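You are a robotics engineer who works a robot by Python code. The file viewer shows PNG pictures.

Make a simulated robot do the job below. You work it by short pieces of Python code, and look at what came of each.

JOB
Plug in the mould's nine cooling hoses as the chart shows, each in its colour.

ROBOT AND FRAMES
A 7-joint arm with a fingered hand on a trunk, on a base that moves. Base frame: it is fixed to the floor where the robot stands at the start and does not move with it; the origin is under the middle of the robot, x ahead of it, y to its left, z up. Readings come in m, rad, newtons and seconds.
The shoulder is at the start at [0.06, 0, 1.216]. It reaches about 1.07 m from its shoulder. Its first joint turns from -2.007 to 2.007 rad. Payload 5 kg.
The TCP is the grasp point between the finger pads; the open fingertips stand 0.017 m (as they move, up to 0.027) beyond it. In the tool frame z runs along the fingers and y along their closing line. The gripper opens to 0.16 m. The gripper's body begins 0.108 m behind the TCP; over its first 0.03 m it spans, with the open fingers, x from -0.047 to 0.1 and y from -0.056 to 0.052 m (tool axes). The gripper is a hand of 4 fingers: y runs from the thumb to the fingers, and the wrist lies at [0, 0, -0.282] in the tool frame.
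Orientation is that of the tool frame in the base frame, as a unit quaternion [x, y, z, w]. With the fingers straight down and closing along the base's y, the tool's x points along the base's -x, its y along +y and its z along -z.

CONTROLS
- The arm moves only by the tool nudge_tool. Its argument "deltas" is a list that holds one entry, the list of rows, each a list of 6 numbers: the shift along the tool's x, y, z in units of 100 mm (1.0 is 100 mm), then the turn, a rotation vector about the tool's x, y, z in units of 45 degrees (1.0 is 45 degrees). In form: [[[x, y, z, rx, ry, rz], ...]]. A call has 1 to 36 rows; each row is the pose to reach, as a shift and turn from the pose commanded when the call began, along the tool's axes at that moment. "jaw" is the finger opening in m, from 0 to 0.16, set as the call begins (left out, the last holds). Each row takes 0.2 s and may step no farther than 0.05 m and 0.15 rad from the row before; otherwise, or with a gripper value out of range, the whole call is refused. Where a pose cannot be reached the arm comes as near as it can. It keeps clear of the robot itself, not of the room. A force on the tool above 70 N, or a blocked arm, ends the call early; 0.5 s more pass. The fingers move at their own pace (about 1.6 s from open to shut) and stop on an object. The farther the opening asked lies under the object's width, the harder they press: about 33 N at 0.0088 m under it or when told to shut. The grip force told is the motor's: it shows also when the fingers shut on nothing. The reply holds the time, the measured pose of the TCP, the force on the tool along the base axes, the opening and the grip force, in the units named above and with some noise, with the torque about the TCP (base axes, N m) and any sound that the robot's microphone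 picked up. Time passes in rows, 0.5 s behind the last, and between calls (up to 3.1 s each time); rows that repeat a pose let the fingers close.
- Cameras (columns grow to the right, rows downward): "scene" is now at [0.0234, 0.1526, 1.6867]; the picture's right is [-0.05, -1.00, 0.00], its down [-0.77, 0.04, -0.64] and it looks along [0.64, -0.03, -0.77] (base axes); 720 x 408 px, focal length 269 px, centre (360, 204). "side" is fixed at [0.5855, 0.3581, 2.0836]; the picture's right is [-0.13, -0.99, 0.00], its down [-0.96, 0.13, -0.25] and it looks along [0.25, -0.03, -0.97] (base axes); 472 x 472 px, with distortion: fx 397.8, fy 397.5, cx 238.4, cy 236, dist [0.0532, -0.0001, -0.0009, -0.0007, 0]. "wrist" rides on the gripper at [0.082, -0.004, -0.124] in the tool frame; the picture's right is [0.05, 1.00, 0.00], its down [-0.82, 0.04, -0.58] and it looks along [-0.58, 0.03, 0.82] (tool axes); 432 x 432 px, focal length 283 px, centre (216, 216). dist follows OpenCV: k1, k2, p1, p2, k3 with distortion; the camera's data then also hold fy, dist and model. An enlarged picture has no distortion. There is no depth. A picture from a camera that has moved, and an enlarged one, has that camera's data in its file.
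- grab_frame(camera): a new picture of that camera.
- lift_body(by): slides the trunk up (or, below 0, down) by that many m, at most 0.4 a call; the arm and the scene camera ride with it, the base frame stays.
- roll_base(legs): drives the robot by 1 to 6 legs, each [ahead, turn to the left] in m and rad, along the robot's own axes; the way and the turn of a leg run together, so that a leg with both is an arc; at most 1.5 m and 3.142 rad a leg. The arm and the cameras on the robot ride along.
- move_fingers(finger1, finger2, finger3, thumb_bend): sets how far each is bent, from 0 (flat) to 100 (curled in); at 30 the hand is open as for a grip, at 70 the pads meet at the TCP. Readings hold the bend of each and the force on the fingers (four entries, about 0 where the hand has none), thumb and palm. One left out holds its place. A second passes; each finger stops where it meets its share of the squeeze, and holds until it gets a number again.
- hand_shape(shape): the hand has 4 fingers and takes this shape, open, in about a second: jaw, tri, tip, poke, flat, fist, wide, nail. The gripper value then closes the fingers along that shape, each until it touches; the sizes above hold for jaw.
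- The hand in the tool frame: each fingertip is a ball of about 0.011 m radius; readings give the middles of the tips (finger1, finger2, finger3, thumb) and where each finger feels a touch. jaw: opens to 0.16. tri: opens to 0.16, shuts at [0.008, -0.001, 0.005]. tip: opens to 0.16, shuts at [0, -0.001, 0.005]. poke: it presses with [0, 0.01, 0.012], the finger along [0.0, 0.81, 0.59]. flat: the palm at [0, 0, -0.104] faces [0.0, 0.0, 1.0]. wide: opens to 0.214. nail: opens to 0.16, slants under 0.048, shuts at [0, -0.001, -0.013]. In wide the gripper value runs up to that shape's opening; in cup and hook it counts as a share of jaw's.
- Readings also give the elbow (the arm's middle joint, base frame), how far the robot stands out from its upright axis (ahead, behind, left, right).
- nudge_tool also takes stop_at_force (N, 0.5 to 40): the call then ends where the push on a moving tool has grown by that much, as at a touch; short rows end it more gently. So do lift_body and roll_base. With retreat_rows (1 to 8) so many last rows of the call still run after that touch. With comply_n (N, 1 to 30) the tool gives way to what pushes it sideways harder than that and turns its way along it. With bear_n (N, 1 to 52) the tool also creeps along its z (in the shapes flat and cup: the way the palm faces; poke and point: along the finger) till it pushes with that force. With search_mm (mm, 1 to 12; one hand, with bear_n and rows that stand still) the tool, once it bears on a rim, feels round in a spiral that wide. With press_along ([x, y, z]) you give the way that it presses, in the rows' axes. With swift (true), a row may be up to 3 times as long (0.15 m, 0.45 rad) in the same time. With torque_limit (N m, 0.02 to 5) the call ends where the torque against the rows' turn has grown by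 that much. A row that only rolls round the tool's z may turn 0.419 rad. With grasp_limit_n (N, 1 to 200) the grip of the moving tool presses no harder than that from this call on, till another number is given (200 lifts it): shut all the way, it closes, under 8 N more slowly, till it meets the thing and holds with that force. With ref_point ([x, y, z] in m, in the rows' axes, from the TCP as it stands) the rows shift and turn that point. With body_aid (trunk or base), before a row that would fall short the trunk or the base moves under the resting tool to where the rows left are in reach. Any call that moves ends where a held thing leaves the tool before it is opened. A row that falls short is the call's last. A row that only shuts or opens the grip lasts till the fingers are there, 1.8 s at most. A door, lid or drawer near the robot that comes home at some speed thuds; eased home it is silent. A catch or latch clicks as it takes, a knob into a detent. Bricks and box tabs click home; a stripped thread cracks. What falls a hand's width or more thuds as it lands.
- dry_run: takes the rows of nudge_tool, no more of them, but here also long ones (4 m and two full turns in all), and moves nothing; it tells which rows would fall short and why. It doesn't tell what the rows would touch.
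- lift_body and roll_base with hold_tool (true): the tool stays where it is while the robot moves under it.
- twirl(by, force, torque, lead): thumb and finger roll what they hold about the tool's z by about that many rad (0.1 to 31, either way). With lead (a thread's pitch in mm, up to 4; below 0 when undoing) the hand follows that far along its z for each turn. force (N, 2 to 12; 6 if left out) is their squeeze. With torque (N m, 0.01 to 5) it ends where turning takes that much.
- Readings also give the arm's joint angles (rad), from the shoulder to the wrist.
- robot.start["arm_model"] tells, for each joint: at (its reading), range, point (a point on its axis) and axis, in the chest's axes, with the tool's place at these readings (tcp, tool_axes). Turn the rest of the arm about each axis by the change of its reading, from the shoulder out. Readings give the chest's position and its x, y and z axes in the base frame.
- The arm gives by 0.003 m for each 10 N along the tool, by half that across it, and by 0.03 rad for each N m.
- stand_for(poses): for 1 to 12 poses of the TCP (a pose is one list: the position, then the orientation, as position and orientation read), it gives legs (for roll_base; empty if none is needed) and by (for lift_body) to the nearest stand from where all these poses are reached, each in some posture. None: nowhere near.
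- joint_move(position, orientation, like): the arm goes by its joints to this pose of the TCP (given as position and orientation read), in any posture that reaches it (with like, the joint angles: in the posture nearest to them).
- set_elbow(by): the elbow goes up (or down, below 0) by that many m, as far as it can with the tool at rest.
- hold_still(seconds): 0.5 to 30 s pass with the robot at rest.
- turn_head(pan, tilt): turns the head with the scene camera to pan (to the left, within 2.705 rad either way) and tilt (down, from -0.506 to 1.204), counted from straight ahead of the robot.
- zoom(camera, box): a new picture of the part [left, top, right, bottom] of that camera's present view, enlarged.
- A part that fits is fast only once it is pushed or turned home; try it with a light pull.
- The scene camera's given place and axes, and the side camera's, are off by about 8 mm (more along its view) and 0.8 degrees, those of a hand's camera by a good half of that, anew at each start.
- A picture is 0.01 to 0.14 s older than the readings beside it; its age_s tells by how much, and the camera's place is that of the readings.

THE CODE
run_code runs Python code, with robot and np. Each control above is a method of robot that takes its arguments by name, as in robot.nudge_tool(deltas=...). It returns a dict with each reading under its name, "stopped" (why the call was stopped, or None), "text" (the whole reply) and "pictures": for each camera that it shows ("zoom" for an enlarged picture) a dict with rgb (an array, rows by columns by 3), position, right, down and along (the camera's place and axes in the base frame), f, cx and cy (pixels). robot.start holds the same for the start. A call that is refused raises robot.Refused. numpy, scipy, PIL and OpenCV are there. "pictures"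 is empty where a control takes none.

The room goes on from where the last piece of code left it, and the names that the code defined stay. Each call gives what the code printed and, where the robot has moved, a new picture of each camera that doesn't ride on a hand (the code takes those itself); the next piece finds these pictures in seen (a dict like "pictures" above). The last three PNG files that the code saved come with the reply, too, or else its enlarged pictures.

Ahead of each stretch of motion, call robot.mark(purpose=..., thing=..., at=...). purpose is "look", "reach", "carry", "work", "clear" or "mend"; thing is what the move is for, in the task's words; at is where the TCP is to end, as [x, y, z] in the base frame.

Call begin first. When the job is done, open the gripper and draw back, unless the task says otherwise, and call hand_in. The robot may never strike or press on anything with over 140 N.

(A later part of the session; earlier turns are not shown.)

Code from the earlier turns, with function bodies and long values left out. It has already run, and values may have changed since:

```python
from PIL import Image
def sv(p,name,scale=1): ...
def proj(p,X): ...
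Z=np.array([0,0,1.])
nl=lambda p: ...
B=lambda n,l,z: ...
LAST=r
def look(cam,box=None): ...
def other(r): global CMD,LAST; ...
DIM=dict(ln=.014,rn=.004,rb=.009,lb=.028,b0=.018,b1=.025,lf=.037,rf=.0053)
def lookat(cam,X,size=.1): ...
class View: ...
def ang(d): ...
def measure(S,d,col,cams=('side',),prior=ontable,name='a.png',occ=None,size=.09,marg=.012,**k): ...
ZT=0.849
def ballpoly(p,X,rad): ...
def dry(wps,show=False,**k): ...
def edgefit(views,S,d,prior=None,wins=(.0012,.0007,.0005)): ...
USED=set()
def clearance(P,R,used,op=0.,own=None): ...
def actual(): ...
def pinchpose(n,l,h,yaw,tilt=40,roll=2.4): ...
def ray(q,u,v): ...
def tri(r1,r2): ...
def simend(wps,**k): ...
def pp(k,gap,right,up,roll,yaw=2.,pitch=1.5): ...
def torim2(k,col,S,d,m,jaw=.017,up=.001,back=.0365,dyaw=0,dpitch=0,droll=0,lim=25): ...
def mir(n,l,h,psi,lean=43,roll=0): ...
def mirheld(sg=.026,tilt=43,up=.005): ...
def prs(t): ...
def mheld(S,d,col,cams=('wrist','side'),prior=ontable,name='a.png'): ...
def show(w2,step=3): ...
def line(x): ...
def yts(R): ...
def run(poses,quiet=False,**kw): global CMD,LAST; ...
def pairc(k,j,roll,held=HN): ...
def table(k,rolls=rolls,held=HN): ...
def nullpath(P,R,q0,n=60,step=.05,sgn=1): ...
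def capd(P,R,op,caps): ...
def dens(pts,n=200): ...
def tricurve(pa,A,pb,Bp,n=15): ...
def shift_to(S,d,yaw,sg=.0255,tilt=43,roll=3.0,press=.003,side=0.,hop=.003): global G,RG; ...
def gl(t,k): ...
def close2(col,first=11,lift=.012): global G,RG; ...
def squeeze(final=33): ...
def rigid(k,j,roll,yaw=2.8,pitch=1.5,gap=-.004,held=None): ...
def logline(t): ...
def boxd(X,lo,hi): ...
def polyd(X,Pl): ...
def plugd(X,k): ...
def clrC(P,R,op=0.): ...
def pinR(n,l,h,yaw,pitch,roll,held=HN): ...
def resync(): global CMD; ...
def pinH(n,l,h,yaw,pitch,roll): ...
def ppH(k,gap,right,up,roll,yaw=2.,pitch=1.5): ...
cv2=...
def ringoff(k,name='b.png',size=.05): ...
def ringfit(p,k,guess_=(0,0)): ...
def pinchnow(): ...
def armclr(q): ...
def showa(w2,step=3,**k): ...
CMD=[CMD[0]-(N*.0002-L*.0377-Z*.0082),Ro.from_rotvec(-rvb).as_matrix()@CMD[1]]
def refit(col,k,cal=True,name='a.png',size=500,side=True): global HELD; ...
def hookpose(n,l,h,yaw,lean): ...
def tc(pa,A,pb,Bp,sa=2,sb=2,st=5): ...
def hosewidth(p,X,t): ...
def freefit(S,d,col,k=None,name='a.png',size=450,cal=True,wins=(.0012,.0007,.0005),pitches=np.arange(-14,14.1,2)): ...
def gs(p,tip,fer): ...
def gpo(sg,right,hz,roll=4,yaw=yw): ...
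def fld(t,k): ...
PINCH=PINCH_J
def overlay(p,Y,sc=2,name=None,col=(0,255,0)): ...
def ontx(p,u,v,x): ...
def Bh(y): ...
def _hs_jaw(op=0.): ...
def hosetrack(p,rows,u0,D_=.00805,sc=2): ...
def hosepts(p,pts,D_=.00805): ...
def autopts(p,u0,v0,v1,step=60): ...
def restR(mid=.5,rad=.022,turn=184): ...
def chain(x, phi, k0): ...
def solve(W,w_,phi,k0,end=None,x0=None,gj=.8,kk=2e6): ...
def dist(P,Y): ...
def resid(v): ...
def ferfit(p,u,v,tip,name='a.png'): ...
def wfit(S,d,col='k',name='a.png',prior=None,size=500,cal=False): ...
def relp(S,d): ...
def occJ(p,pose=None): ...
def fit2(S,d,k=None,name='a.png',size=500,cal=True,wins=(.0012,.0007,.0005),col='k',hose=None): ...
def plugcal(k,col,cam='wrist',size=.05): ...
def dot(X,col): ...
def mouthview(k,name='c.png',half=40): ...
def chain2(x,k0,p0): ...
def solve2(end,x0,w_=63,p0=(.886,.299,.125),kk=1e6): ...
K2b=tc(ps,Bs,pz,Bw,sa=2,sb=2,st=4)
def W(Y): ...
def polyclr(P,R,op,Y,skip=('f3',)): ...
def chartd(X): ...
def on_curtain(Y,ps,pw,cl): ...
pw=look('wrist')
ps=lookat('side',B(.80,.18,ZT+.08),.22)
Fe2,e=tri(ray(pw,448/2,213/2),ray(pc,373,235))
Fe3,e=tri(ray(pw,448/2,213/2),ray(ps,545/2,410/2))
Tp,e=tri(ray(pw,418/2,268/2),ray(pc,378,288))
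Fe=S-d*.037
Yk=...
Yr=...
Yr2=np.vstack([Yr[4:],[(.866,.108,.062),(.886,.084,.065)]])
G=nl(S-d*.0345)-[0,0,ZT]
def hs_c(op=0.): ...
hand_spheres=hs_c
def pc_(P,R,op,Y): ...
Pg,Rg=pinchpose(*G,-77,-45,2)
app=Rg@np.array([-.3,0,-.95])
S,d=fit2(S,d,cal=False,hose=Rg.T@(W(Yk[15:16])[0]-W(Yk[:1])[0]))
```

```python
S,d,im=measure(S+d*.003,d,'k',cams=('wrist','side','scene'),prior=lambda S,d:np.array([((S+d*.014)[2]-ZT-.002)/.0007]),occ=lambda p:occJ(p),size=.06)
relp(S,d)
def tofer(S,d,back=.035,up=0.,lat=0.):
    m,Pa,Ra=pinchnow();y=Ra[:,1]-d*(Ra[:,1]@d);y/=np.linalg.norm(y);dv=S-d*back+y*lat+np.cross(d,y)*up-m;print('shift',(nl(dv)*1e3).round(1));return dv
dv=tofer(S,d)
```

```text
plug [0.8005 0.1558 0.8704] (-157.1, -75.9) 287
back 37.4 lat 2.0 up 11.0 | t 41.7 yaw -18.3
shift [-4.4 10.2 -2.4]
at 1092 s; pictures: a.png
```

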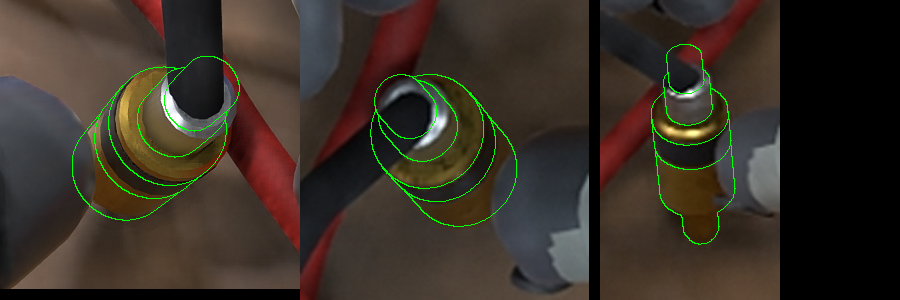

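```python
pz=lookat('wrist',S-d*.022,.045);P,R=actual()
hs=Rg.T@(W(Yk[15:16])[0]-W(Yk[:1])[0]);a=S-d*.038
oc=occJ(pz,(P,R));oc.append(cv2.convexHull(np.vstack([ballpoly(pz,a,.0046),ballpoly(pz,a+R@hs,.0046)]).astype(np.float32))[:,0])
v=View(pz,'k',S,d,occ=oc,marg=.008);vd=(S-d*.025-pz['position']);vd/=np.linalg.norm(vd);ims=[]
for dd in (0,.003,.006):
    S0=S+vd*dd
    S1,d1=edgefit([v],S0,d,prior=lambda S_,d_:np.r_[(S_-S0)@vd/.0001,(d_-d)/.02],wins=(.001,.0006));print(dd,nl(S1)-[0,0,ZT],ang(d1),v.cost(S1,d1,DIM,.8));ims.append(v.show(S1,d1,size=600))
Image.fromarray(np.hstack(ims)).save('a.png')
sv(lookat('scene',S,.07),'b.png',1)
```

```text
0 [0.8011 0.1566 0.0215] (-159.4, -75.7) 39.98001315768814
0.003 [0.8009 0.1572 0.0187] (-158.3, -75.4) 37.588999457906894
0.006 [0.8007 0.1577 0.0157] (-157.0, -74.9) 36.0589854328797
at 1092 s; pictures: a.png, b.png
```

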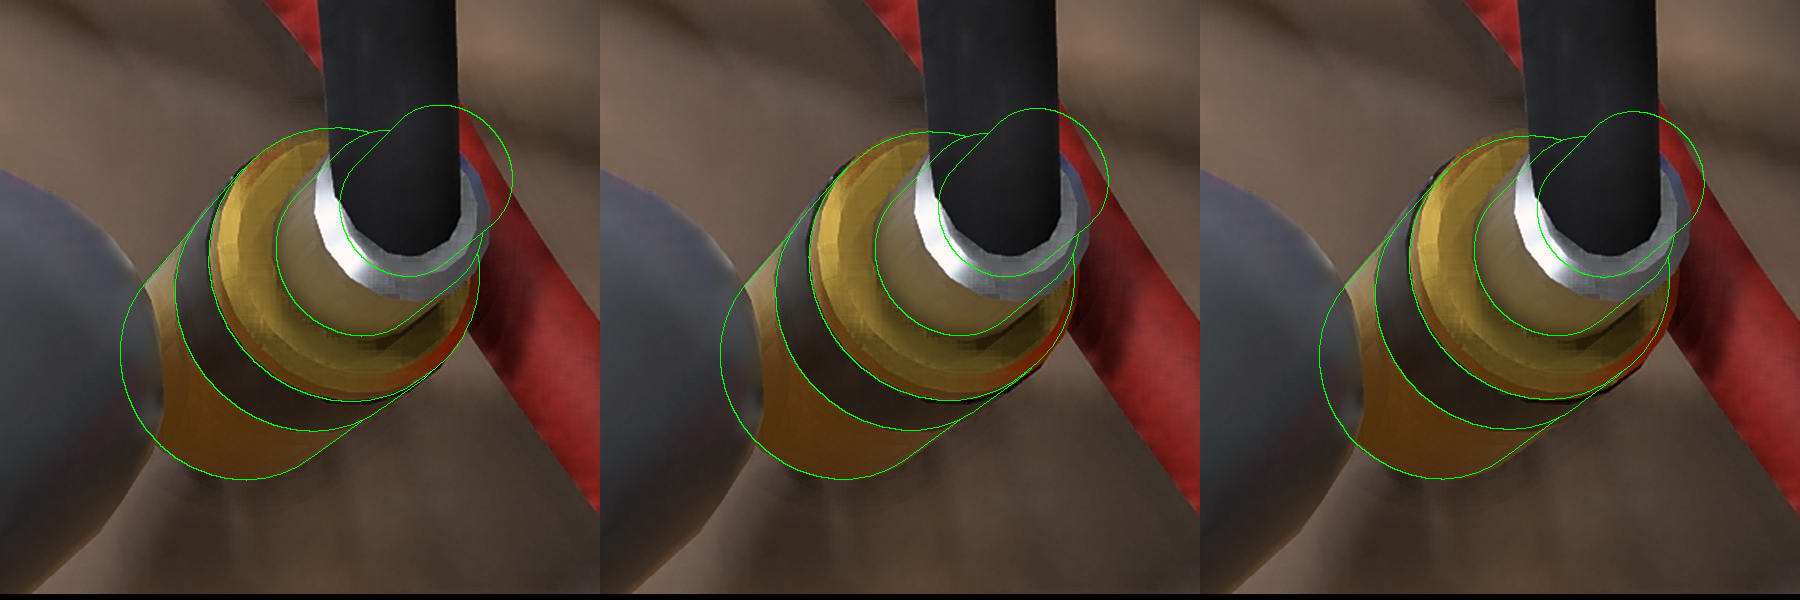

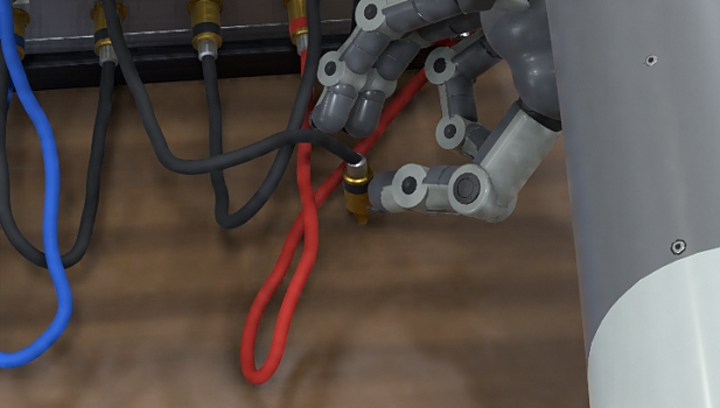

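```python
S=S1+(-vd)*.0008;d=d1
dv=tofer(S,d,back=.035)
P0=CMD[0].copy()
r=run([(P0+dv*.55+Z*.002,Rg),(P0+dv,Rg),(P0+dv,Rg)])
relp(S,d)
pz=look('wrist',[150,130,270,250]);m,_,_=pinchnow();overlay(pz,[nl(m)-[0,0,ZT],nl(S-d*.037)-[0,0,ZT],nl(S-d*.028)-[0,0,ZT]],name='a.png');sv(lookat('side',S-d*.03,.07),'b.png',2)
sv(lookat('scene',S,.07),'c.png',2)
```

```text
shift [-3.6 12.2 -7.5]
t 1093.0 nl [0.8085 0.1553 0.902 ] err [ 0.4332  0.1675 -2.7569] F [ 0.8 -0.2 -0.4] T [0. 0. 0.] gap 0.0412 grip 0.1 q [ 0.    1.42 -0.44  1.22 -1.4  -1.6   2.38]  
back 35.5 lat -0.4 up 2.0 | t 41.6 yaw -19.2
at 1093 s; pictures: scene, side, a.png, b.png, c.png
```

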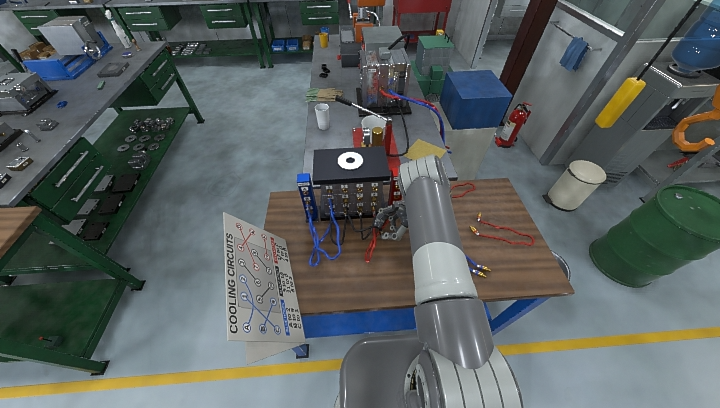

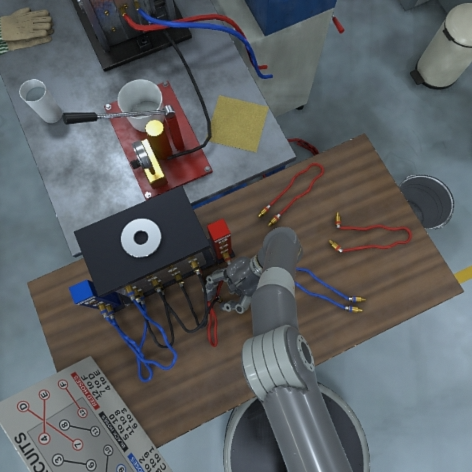

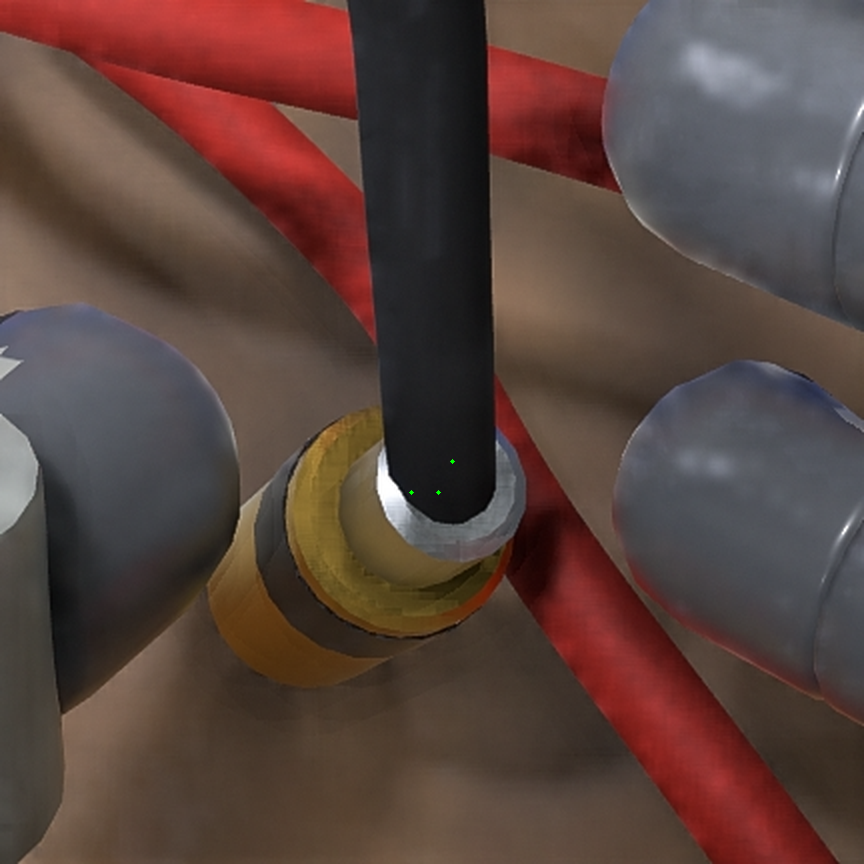

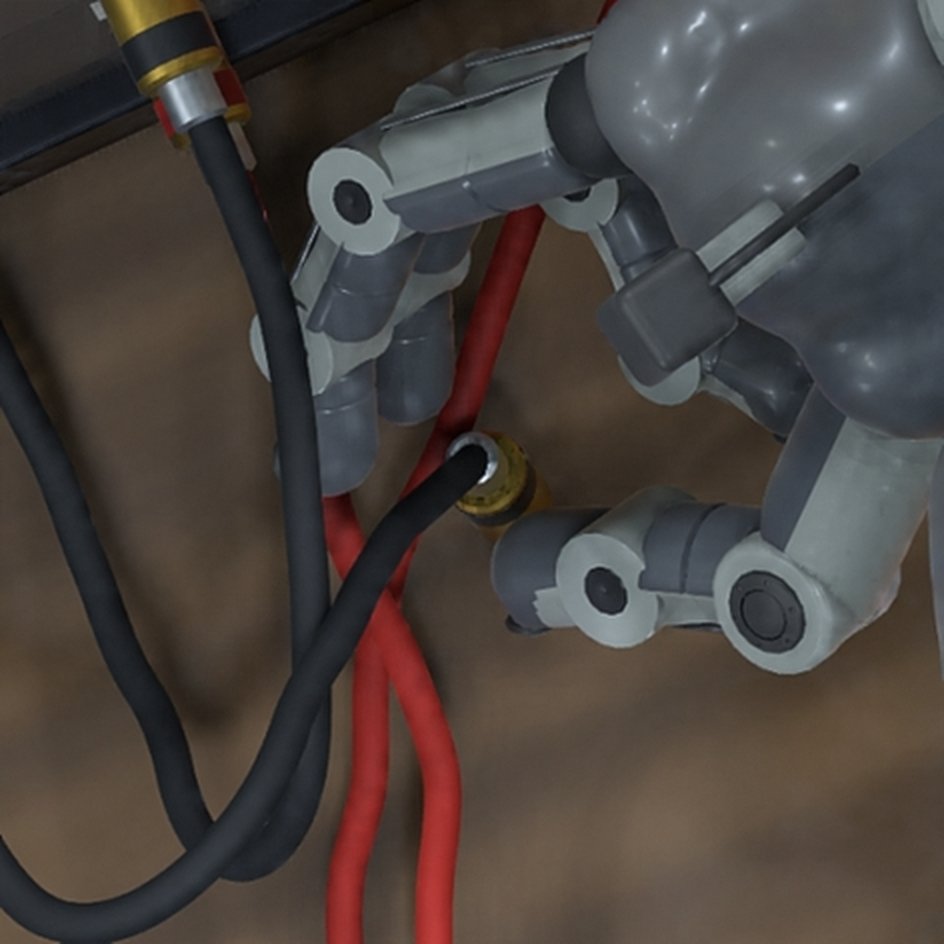

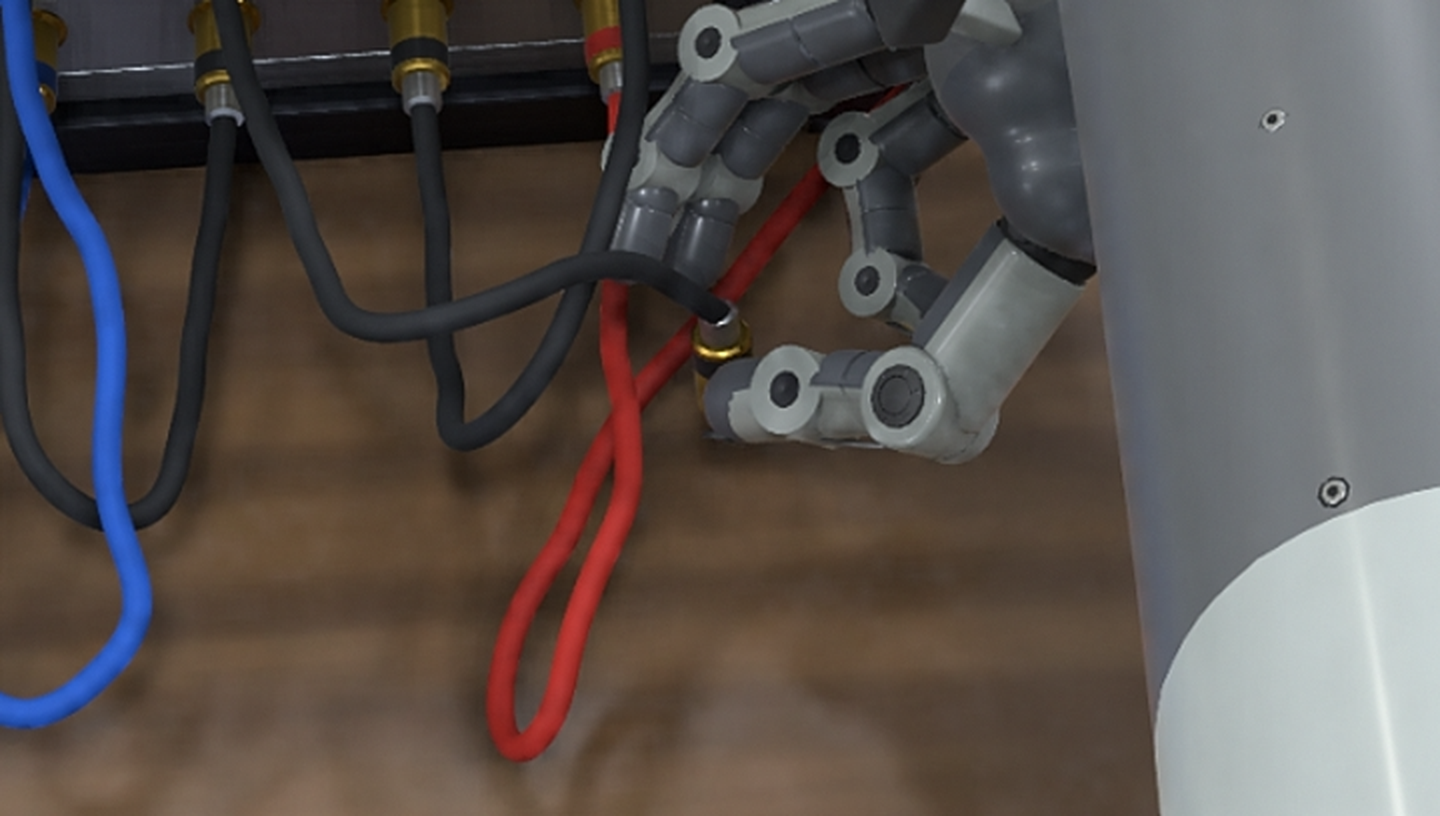

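```python
r=other(robot.move_fingers(finger2=78,thumb_bend=78));print(r['finger forces'],r['fingertips'],r['bend'],r['force'])
pz=look('wrist',[150,130,270,250]);sv(pz,'a.png',2);sv(lookat('side',S-d*.03,.07),'b.png',1)
```

```text
[0.0, 0.0, 0.0, 0.1, 0.0, 0.0] [[0.0302, 0.0206, 0.0071], [-0.0008, 0.0173, 0.0043], [-0.0297, -0.0257, -0.0535], [-0.0013, 0.0021, -0.0035]] [65.0, 67.0, 100.0, 77.0] [-0.1, -0.8, -0.4]
at 1095 s; pictures: scene, side, a.png, b.png
```

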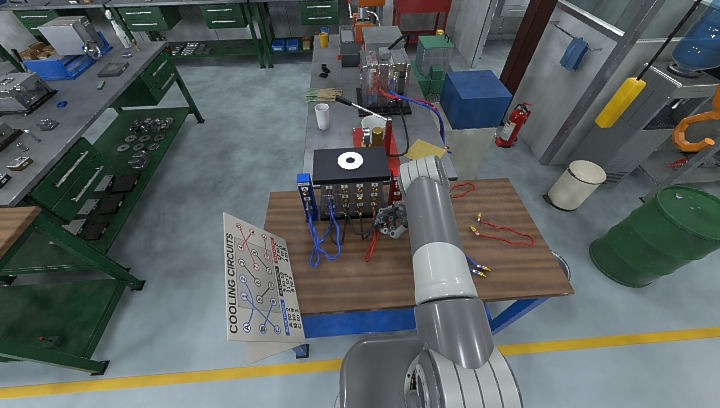

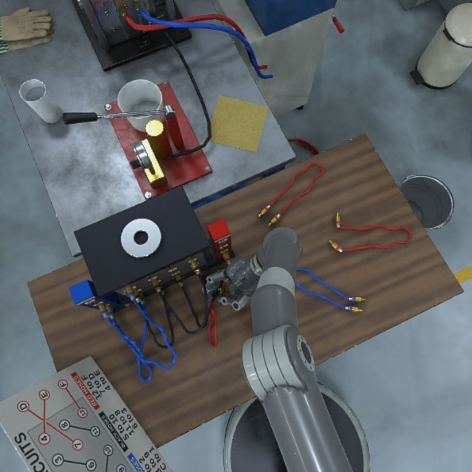

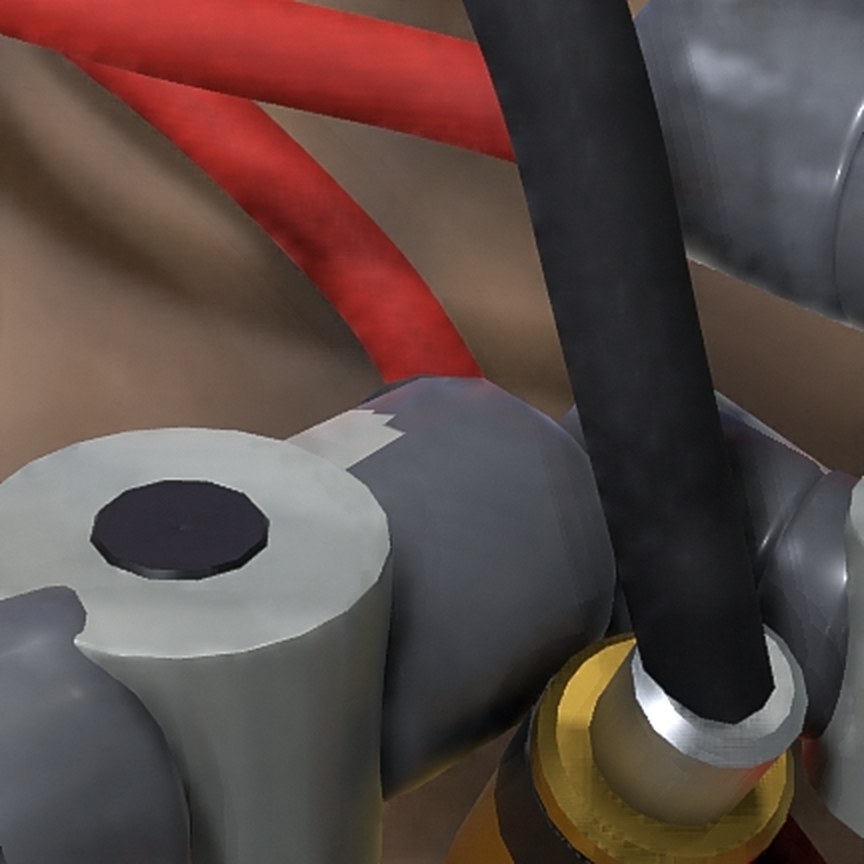

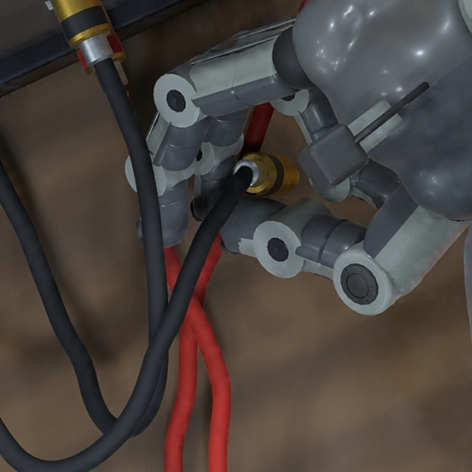

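```python
robot.mark(purpose='mend',thing='free plug of the third black hose',at=(CMD[0]+Z*.006).tolist())
r=other(robot.move_fingers(finger2=63,thumb_bend=63));print(r['finger forces'],r['fingertips'],r['bend'],r['force'])
pz=look('wrist',[150,130,290,270]);sv(pz,'a.png',2);sv(lookat('side',S-d*.03,.07),'b.png',1);sv(lookat('scene',S,.07),'c.png',1)
```

```text
[0.1, 0.0, 0.0, 0.0, 0.0, 0.0] [[0.0302, 0.0206, 0.0071], [0.0003, 0.0236, 0.0056], [-0.0297, -0.0257, -0.0535], [0.0003, -0.0261, 0.0041]] [65.0, 63.0, 100.0, 63.0] [0.0, 0.2, 0.0]
at 1096 s; pictures: scene, side, a.png, b.png, c.png
```

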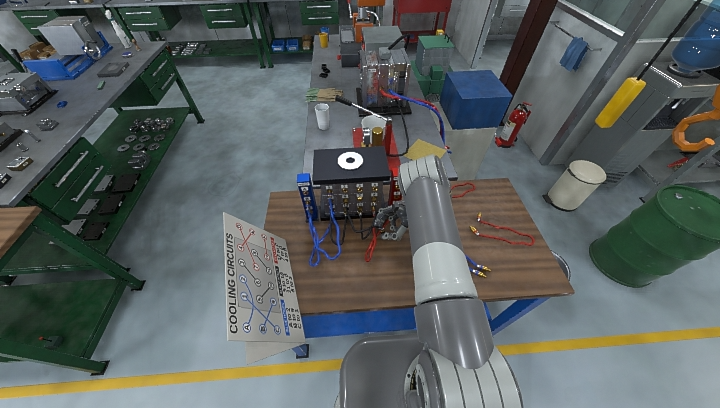

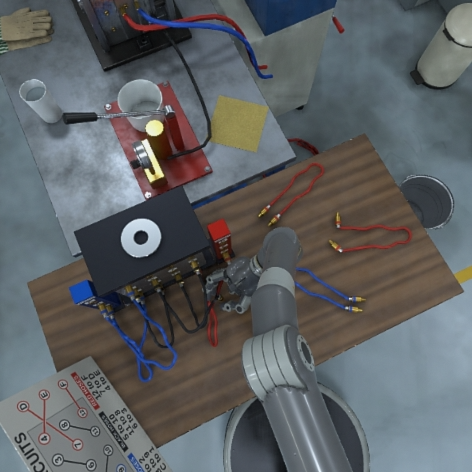

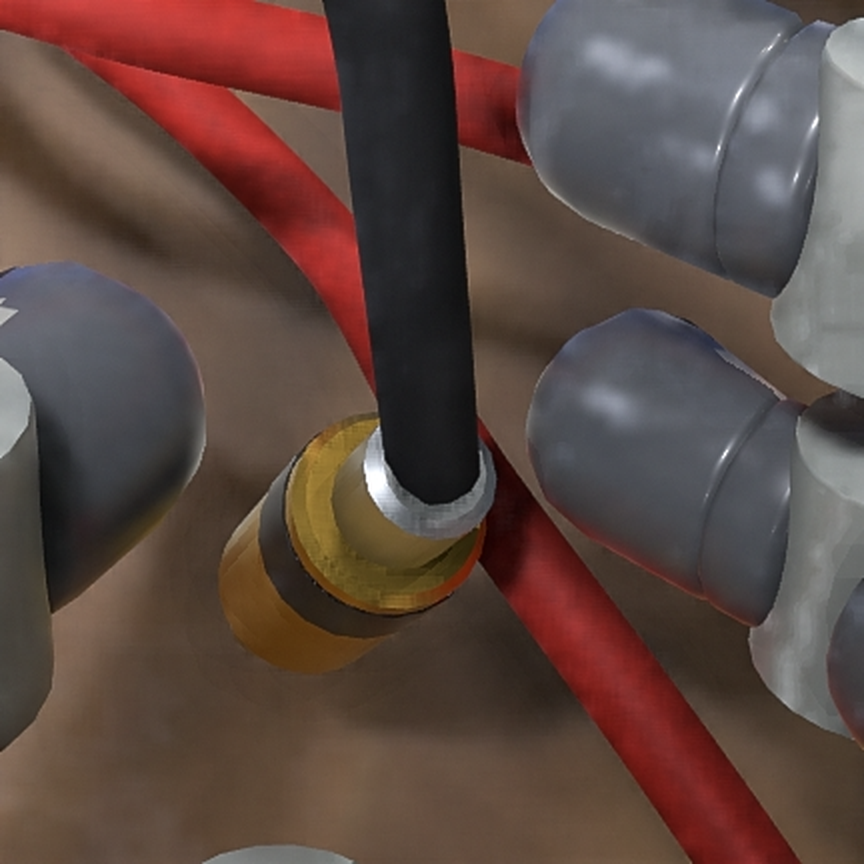

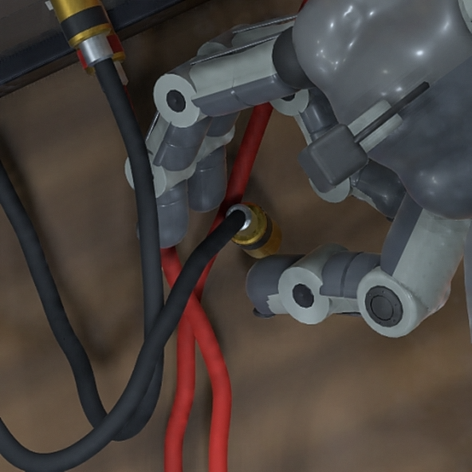

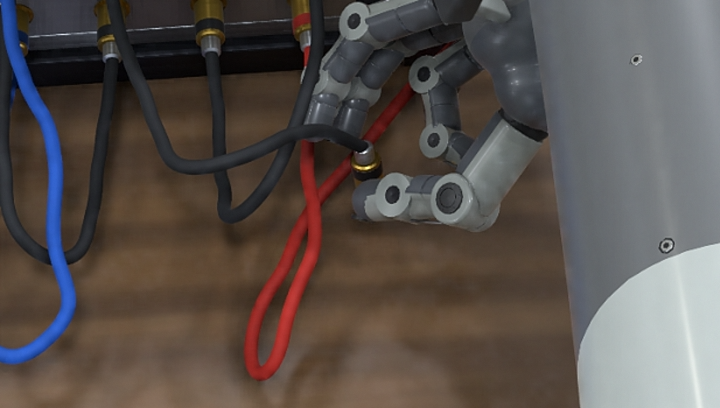

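```python
P,R=actual();T=np.array(LAST['fingertips']);pc=lookat('scene',S,.07)
acc=np.mean([lookat('scene',S,.07)['rgb'].astype(float) for i in range(4)],0).astype(np.uint8)
o,dv=ray(pz,429/2,470/2);im=cv2.resize(acc[90:240,300:450],(900,900),interpolation=cv2.INTER_CUBIC)
def dt_(X,c,r_=3):
    u=np.array(proj(pc,X)).ravel();cv2.circle(im,(int((u[0]+.5-300)*6),int((u[1]+.5-90)*6)),r_,c,1 if r_>3 else -1)
for i,rr in ((0,.011),(1,.011),(3,.0125)):
    X=P+R@T[i];dt_(X,(0,255,0),int(rr*pc['f']/((X-pc['position'])@pc['along'])*6))
for dep in (.140,.1465,.153):
    X=o+dv*dep/(dv@pz['along']);dt_(X,(255,0,0));print(dep,nl(X)-[0,0,ZT],(R.T@(X-P)*1e3).round(1))
Image.fromarray(im).save('a.png')
T_=hosepts(pz,[(415,250),(422,320),(427,380),(430,420)])
```

```text
0.14 [0.8139 0.1535 0.0623] [ 3.3  5.8 -7.2]
0.1465 [0.8144 0.1549 0.0559] [-0.3  6.1 -1.8]
0.153 [0.8149 0.1563 0.0496] [-3.8  6.4  3.6]
(415, 250) 9.0 0.3 [21.   3.6 -3.8]
(422, 320) 8.7 0.35 [14.1  4.6 -2.2]
(427, 380) 8.5 0.25 [ 8.4  5.4 -1.7]
(430, 420) 8.3 0.15 [ 3.9  5.9 -0.5]
at 1096 s; pictures: a.png
```

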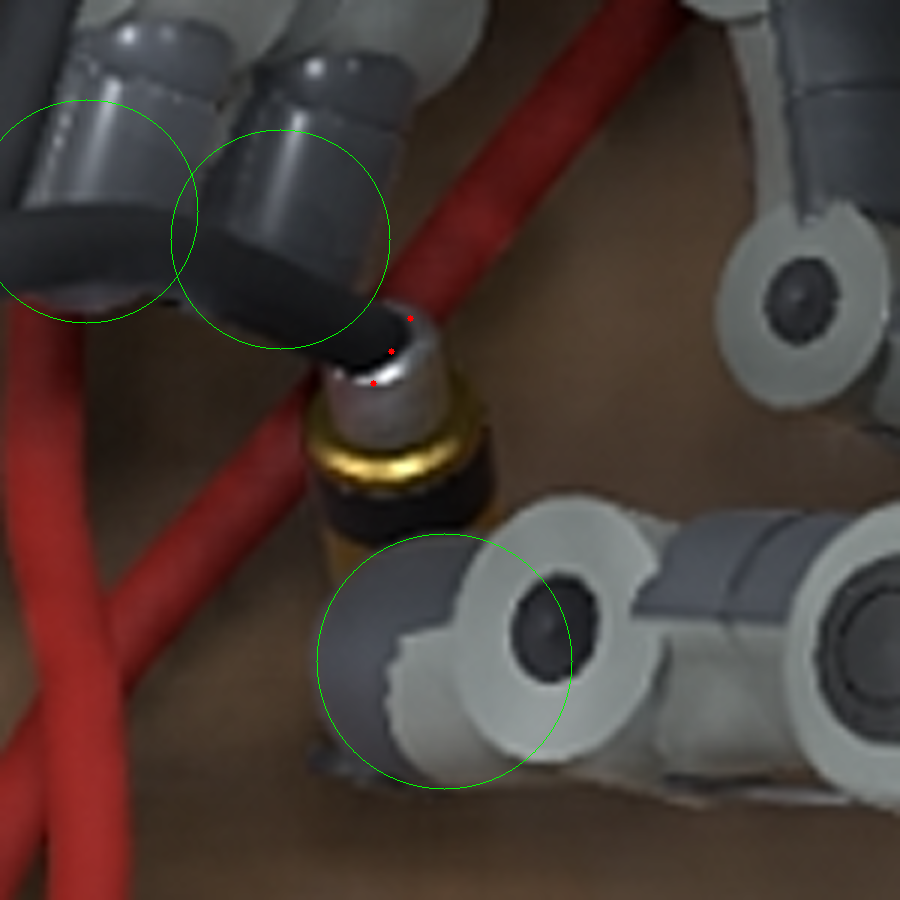

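```python
P0=CMD[0].copy();Pg=P0+Rg@np.array([-.00135,.006,-.0047])
r=run([(Pg,Rg)]*2)
pz=look('wrist',[150,130,290,270]);sv(pz,'a.png',2)
```

```text
t 1097.2 nl [0.8128 0.1522 0.9062] err [-1.7077  0.2054 -1.3624] F [-0.3 -0.3  0.6] T [-0.01 -0.01 -0.04] gap 0.0416 grip 0.1 q [ 0.01  1.42 -0.44  1.2  -1.4  -1.61  2.4 ]
at 1097 s; pictures: scene, side, a.png
```

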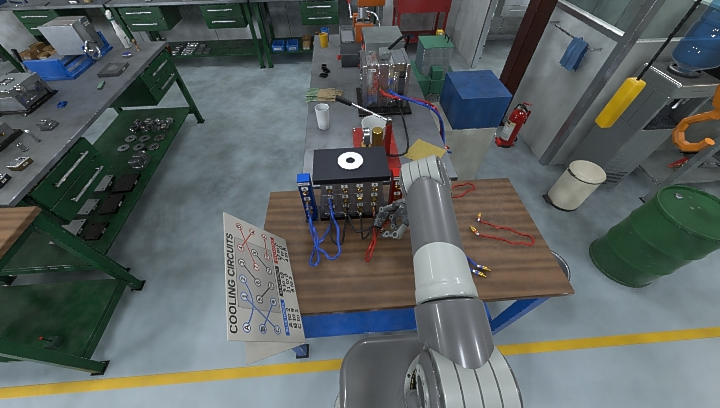

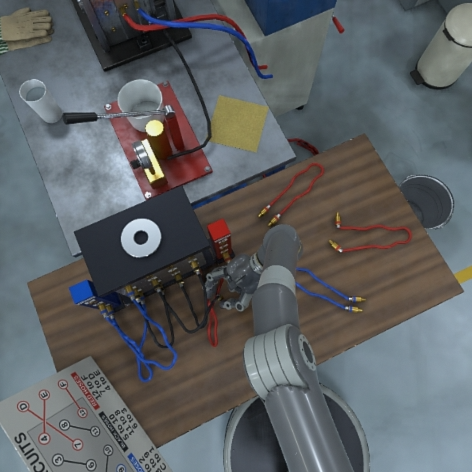

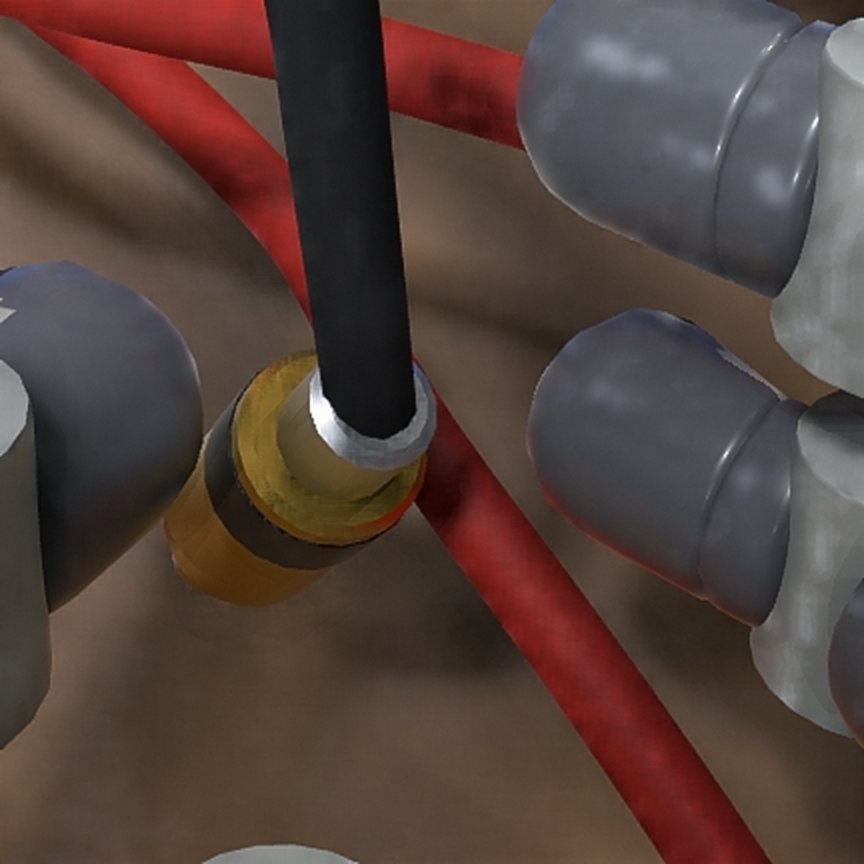

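```python
Pg=CMD[0]+Rg@(np.array([.82,-.04,.58])*.0014-np.array([-.58,.03,.82])*.0006)
r=run([(Pg,Rg)]*2)
pz=look('wrist',[150,130,290,270]);a_=pz['rgb']
import scipy.ndimage as ndi
sil=(a_.min(2)>95)&(np.ptp(a_.astype(int),axis=2)<35);sil[:150]=0;sil[270:]=0;sil[:,:135]=0;sil[:,240:]=0
ys,xs=np.nonzero(sil);print(xs.min()*2,xs.max()*2,ys.max()*2)
sv(pz,'a.png',2)
```

```text
t 1097.7 nl [0.8125 0.1525 0.9051] err [-1.6547 -0.7156 -3.2889] F [-0.3 -0.5  0.1] T [-0.   -0.04 -0.01] gap 0.0416 grip 0.0 q [ 0.01  1.42 -0.44  1.2  -1.4  -1.61  2.4 ]  
306 424 470
at 1098 s; pictures: scene, side, a.png
```

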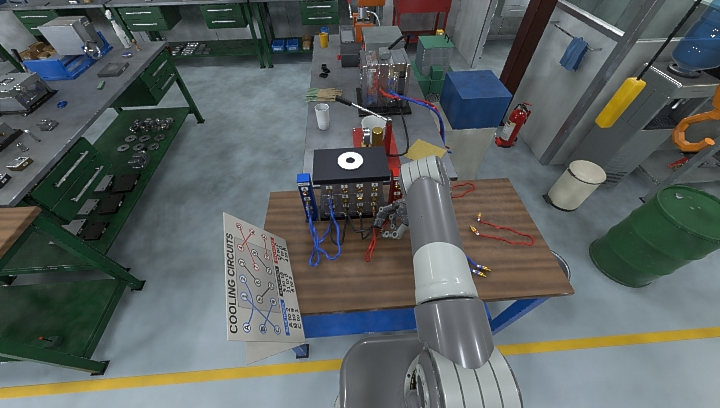

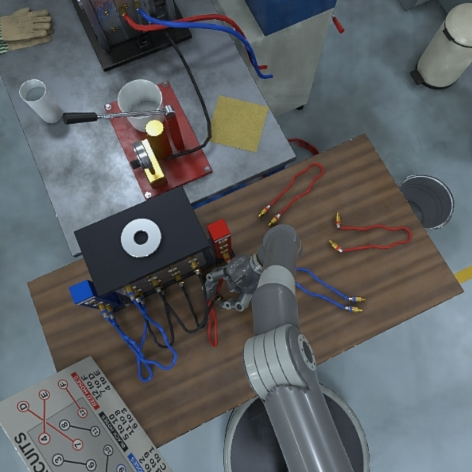

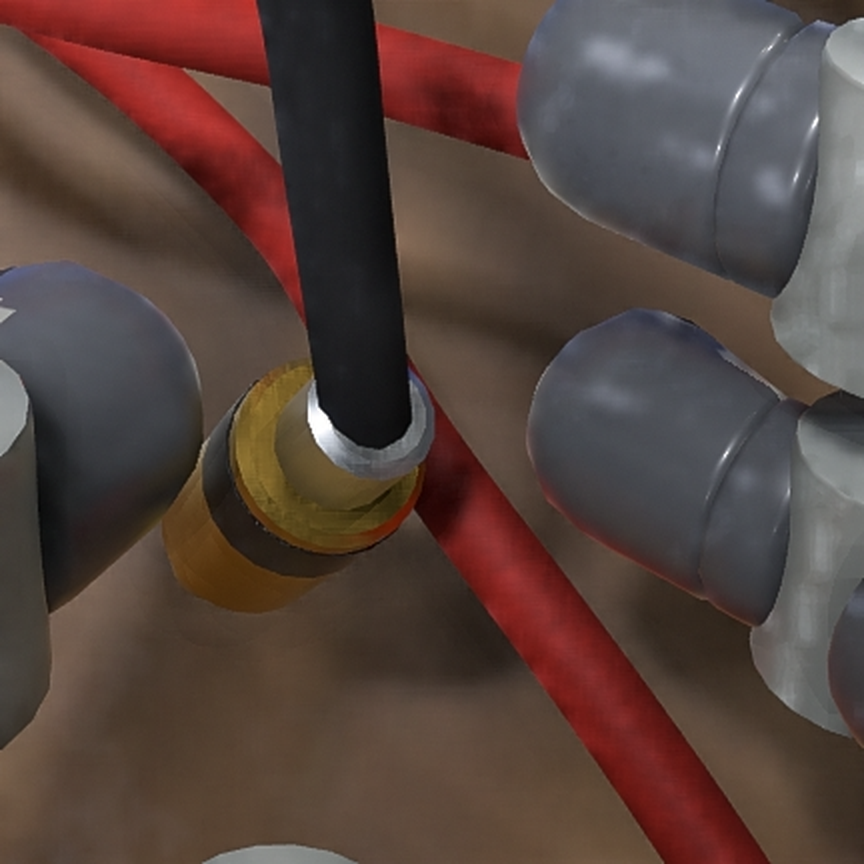

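```python
r=other(robot.move_fingers(finger2=78,thumb_bend=78));print(r['finger forces'],r['fingertips'],r['bend'],r['force'])
pz=look('wrist',[150,130,290,270]);sv(pz,'a.png',2);sv(lookat('side',S-d*.03,.07),'b.png',1)
```

```text
[0.0, 13.1, 0.1, 0.0, 14.0, 0.1] [[0.0302, 0.0206, 0.0071], [-0.0006, 0.0205, 0.0043], [-0.0297, -0.0257, -0.0535], [0.0, -0.0078, -0.0007]] [65.0, 66.0, 100.0, 70.0] [-0.1, 0.2, 0.3]
at 1099 s; pictures: scene, side, a.png, b.png
```

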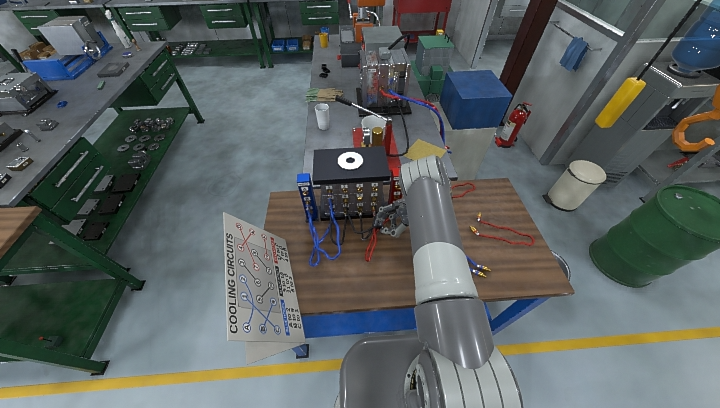

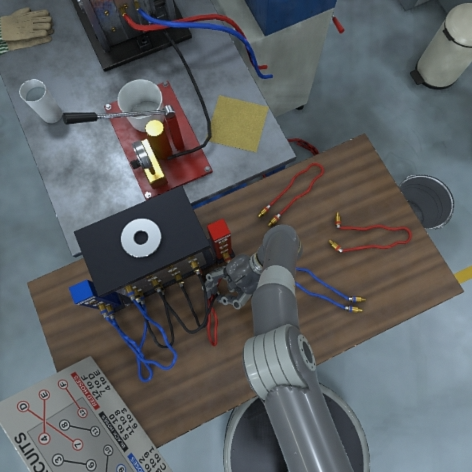

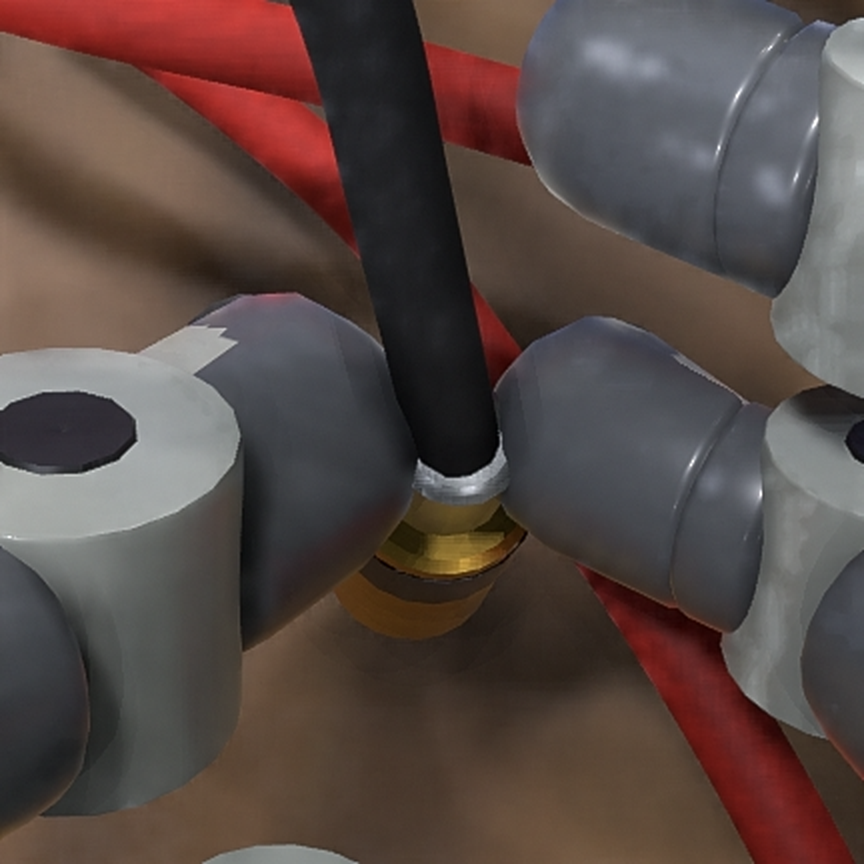

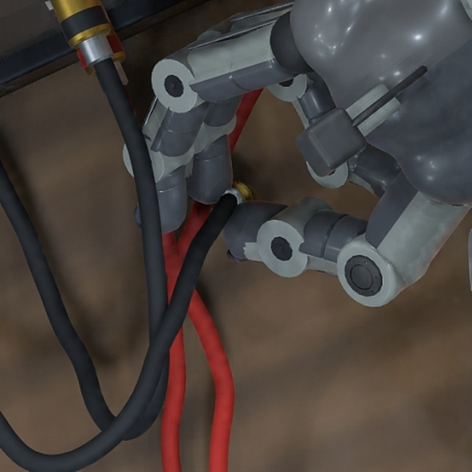

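```python
x_=nl(CMD[0]+CMD[1]@PINCH)-[0,0,ZT];print(x_,yts(CMD[1]))
w=[pinchpose(.808,.132,.085,-76,-42,2),pinchpose(.797,.125,.165,-62,-18,2),pinchpose(.795,.165,.215,-30,18,2),pinchpose(.825,.225,.200,8,41,2)]
showa(w,step=3,vmax=.022)
robot.mark(purpose='carry',thing='third black hose, free plug to port 3',at=pinchpose(.888,.236,.185,10,41,2)[0].tolist())
r=run(dry(w[:2],vmax=.02,rad=.03));print(r['finger forces'],r['fingertips'])
sv(look('wrist'),'b.png',2);sv(lookat('side',B(.80,.18,ZT+.12),.25),'a.png',2)
```

```text
[0.8128 0.1566 0.0558] (np.float64(-77.0), np.float64(-45.0), np.float64(2.0))
[0.811 0.149 0.065] [ 0.01  1.39 -0.46  1.22 -1.42 -1.62  2.4   0.  ] (0.481, array([0.61, 0.11, 1.4 ])) (373, 'f1')
[0.803 0.129 0.122] [-0.17  1.21 -0.62  1.43 -1.51 -1.51  2.26  0.  ] (0.476, array([0.6 , 0.17, 1.47])) (398, 'f1')
[0.797 0.132 0.17 ] [-0.46  1.08 -0.82  1.65 -1.61 -1.28  2.03  0.  ] (0.46, array([0.56, 0.26, 1.53])) (405, 'f1')
[0.796 0.149 0.195] [-0.73  1.01 -0.96  1.85 -1.62 -0.99  1.68  0.  ] (0.443, array([0.5 , 0.34, 1.56])) (397, 'f1')
[0.8   0.171 0.209] [-0.9   0.96 -0.98  2.03 -1.43 -0.71  1.14  0.  ] (0.435, array([0.46, 0.37, 1.57])) (379, 'f1')
[0.812 0.199 0.206] [-0.96  0.99 -0.97  2.14 -0.85 -0.74  0.38  0.  ] (0.406, array([0.45, 0.39, 1.56])) (355, 'f1')
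[0.825 0.225 0.2  ] [-0.97  1.1  -0.98  2.18 -0.44 -1.04  0.01  0.  ] (0.374, array([0.46, 0.41, 1.52])) (336, 'f1')
[0.825 0.225 0.2  ] [-0.97  1.1  -0.98  2.18 -0.44 -1.04  0.01  0.  ] (0.374, array([0.46, 0.41, 1.52])) (336, 'f1')
19 every row is in reach
t 1100.7 nl [0.7968 0.1232 1.0147] err [-1.4394 -0.6626 -4.124 ] F [ 0.2 -0.5 -0.9] T [ 0.01 -0.    0.  ] gap 0.0272 grip 13.5 q [-0.37  1.1  -0.76  1.58 -1.62 -1.36  2.14]  
[0.0, 13.3, 0.0, 0.1, 13.5, 0.0] [[0.0302, 0.0206, 0.0071], [-0.0006, 0.0205, 0.0043], [-0.0297, -0.0257, -0.0535], [0.0, -0.0078, -0.0007]]
at 1101 s; pictures: scene, side, b.png, a.png
```

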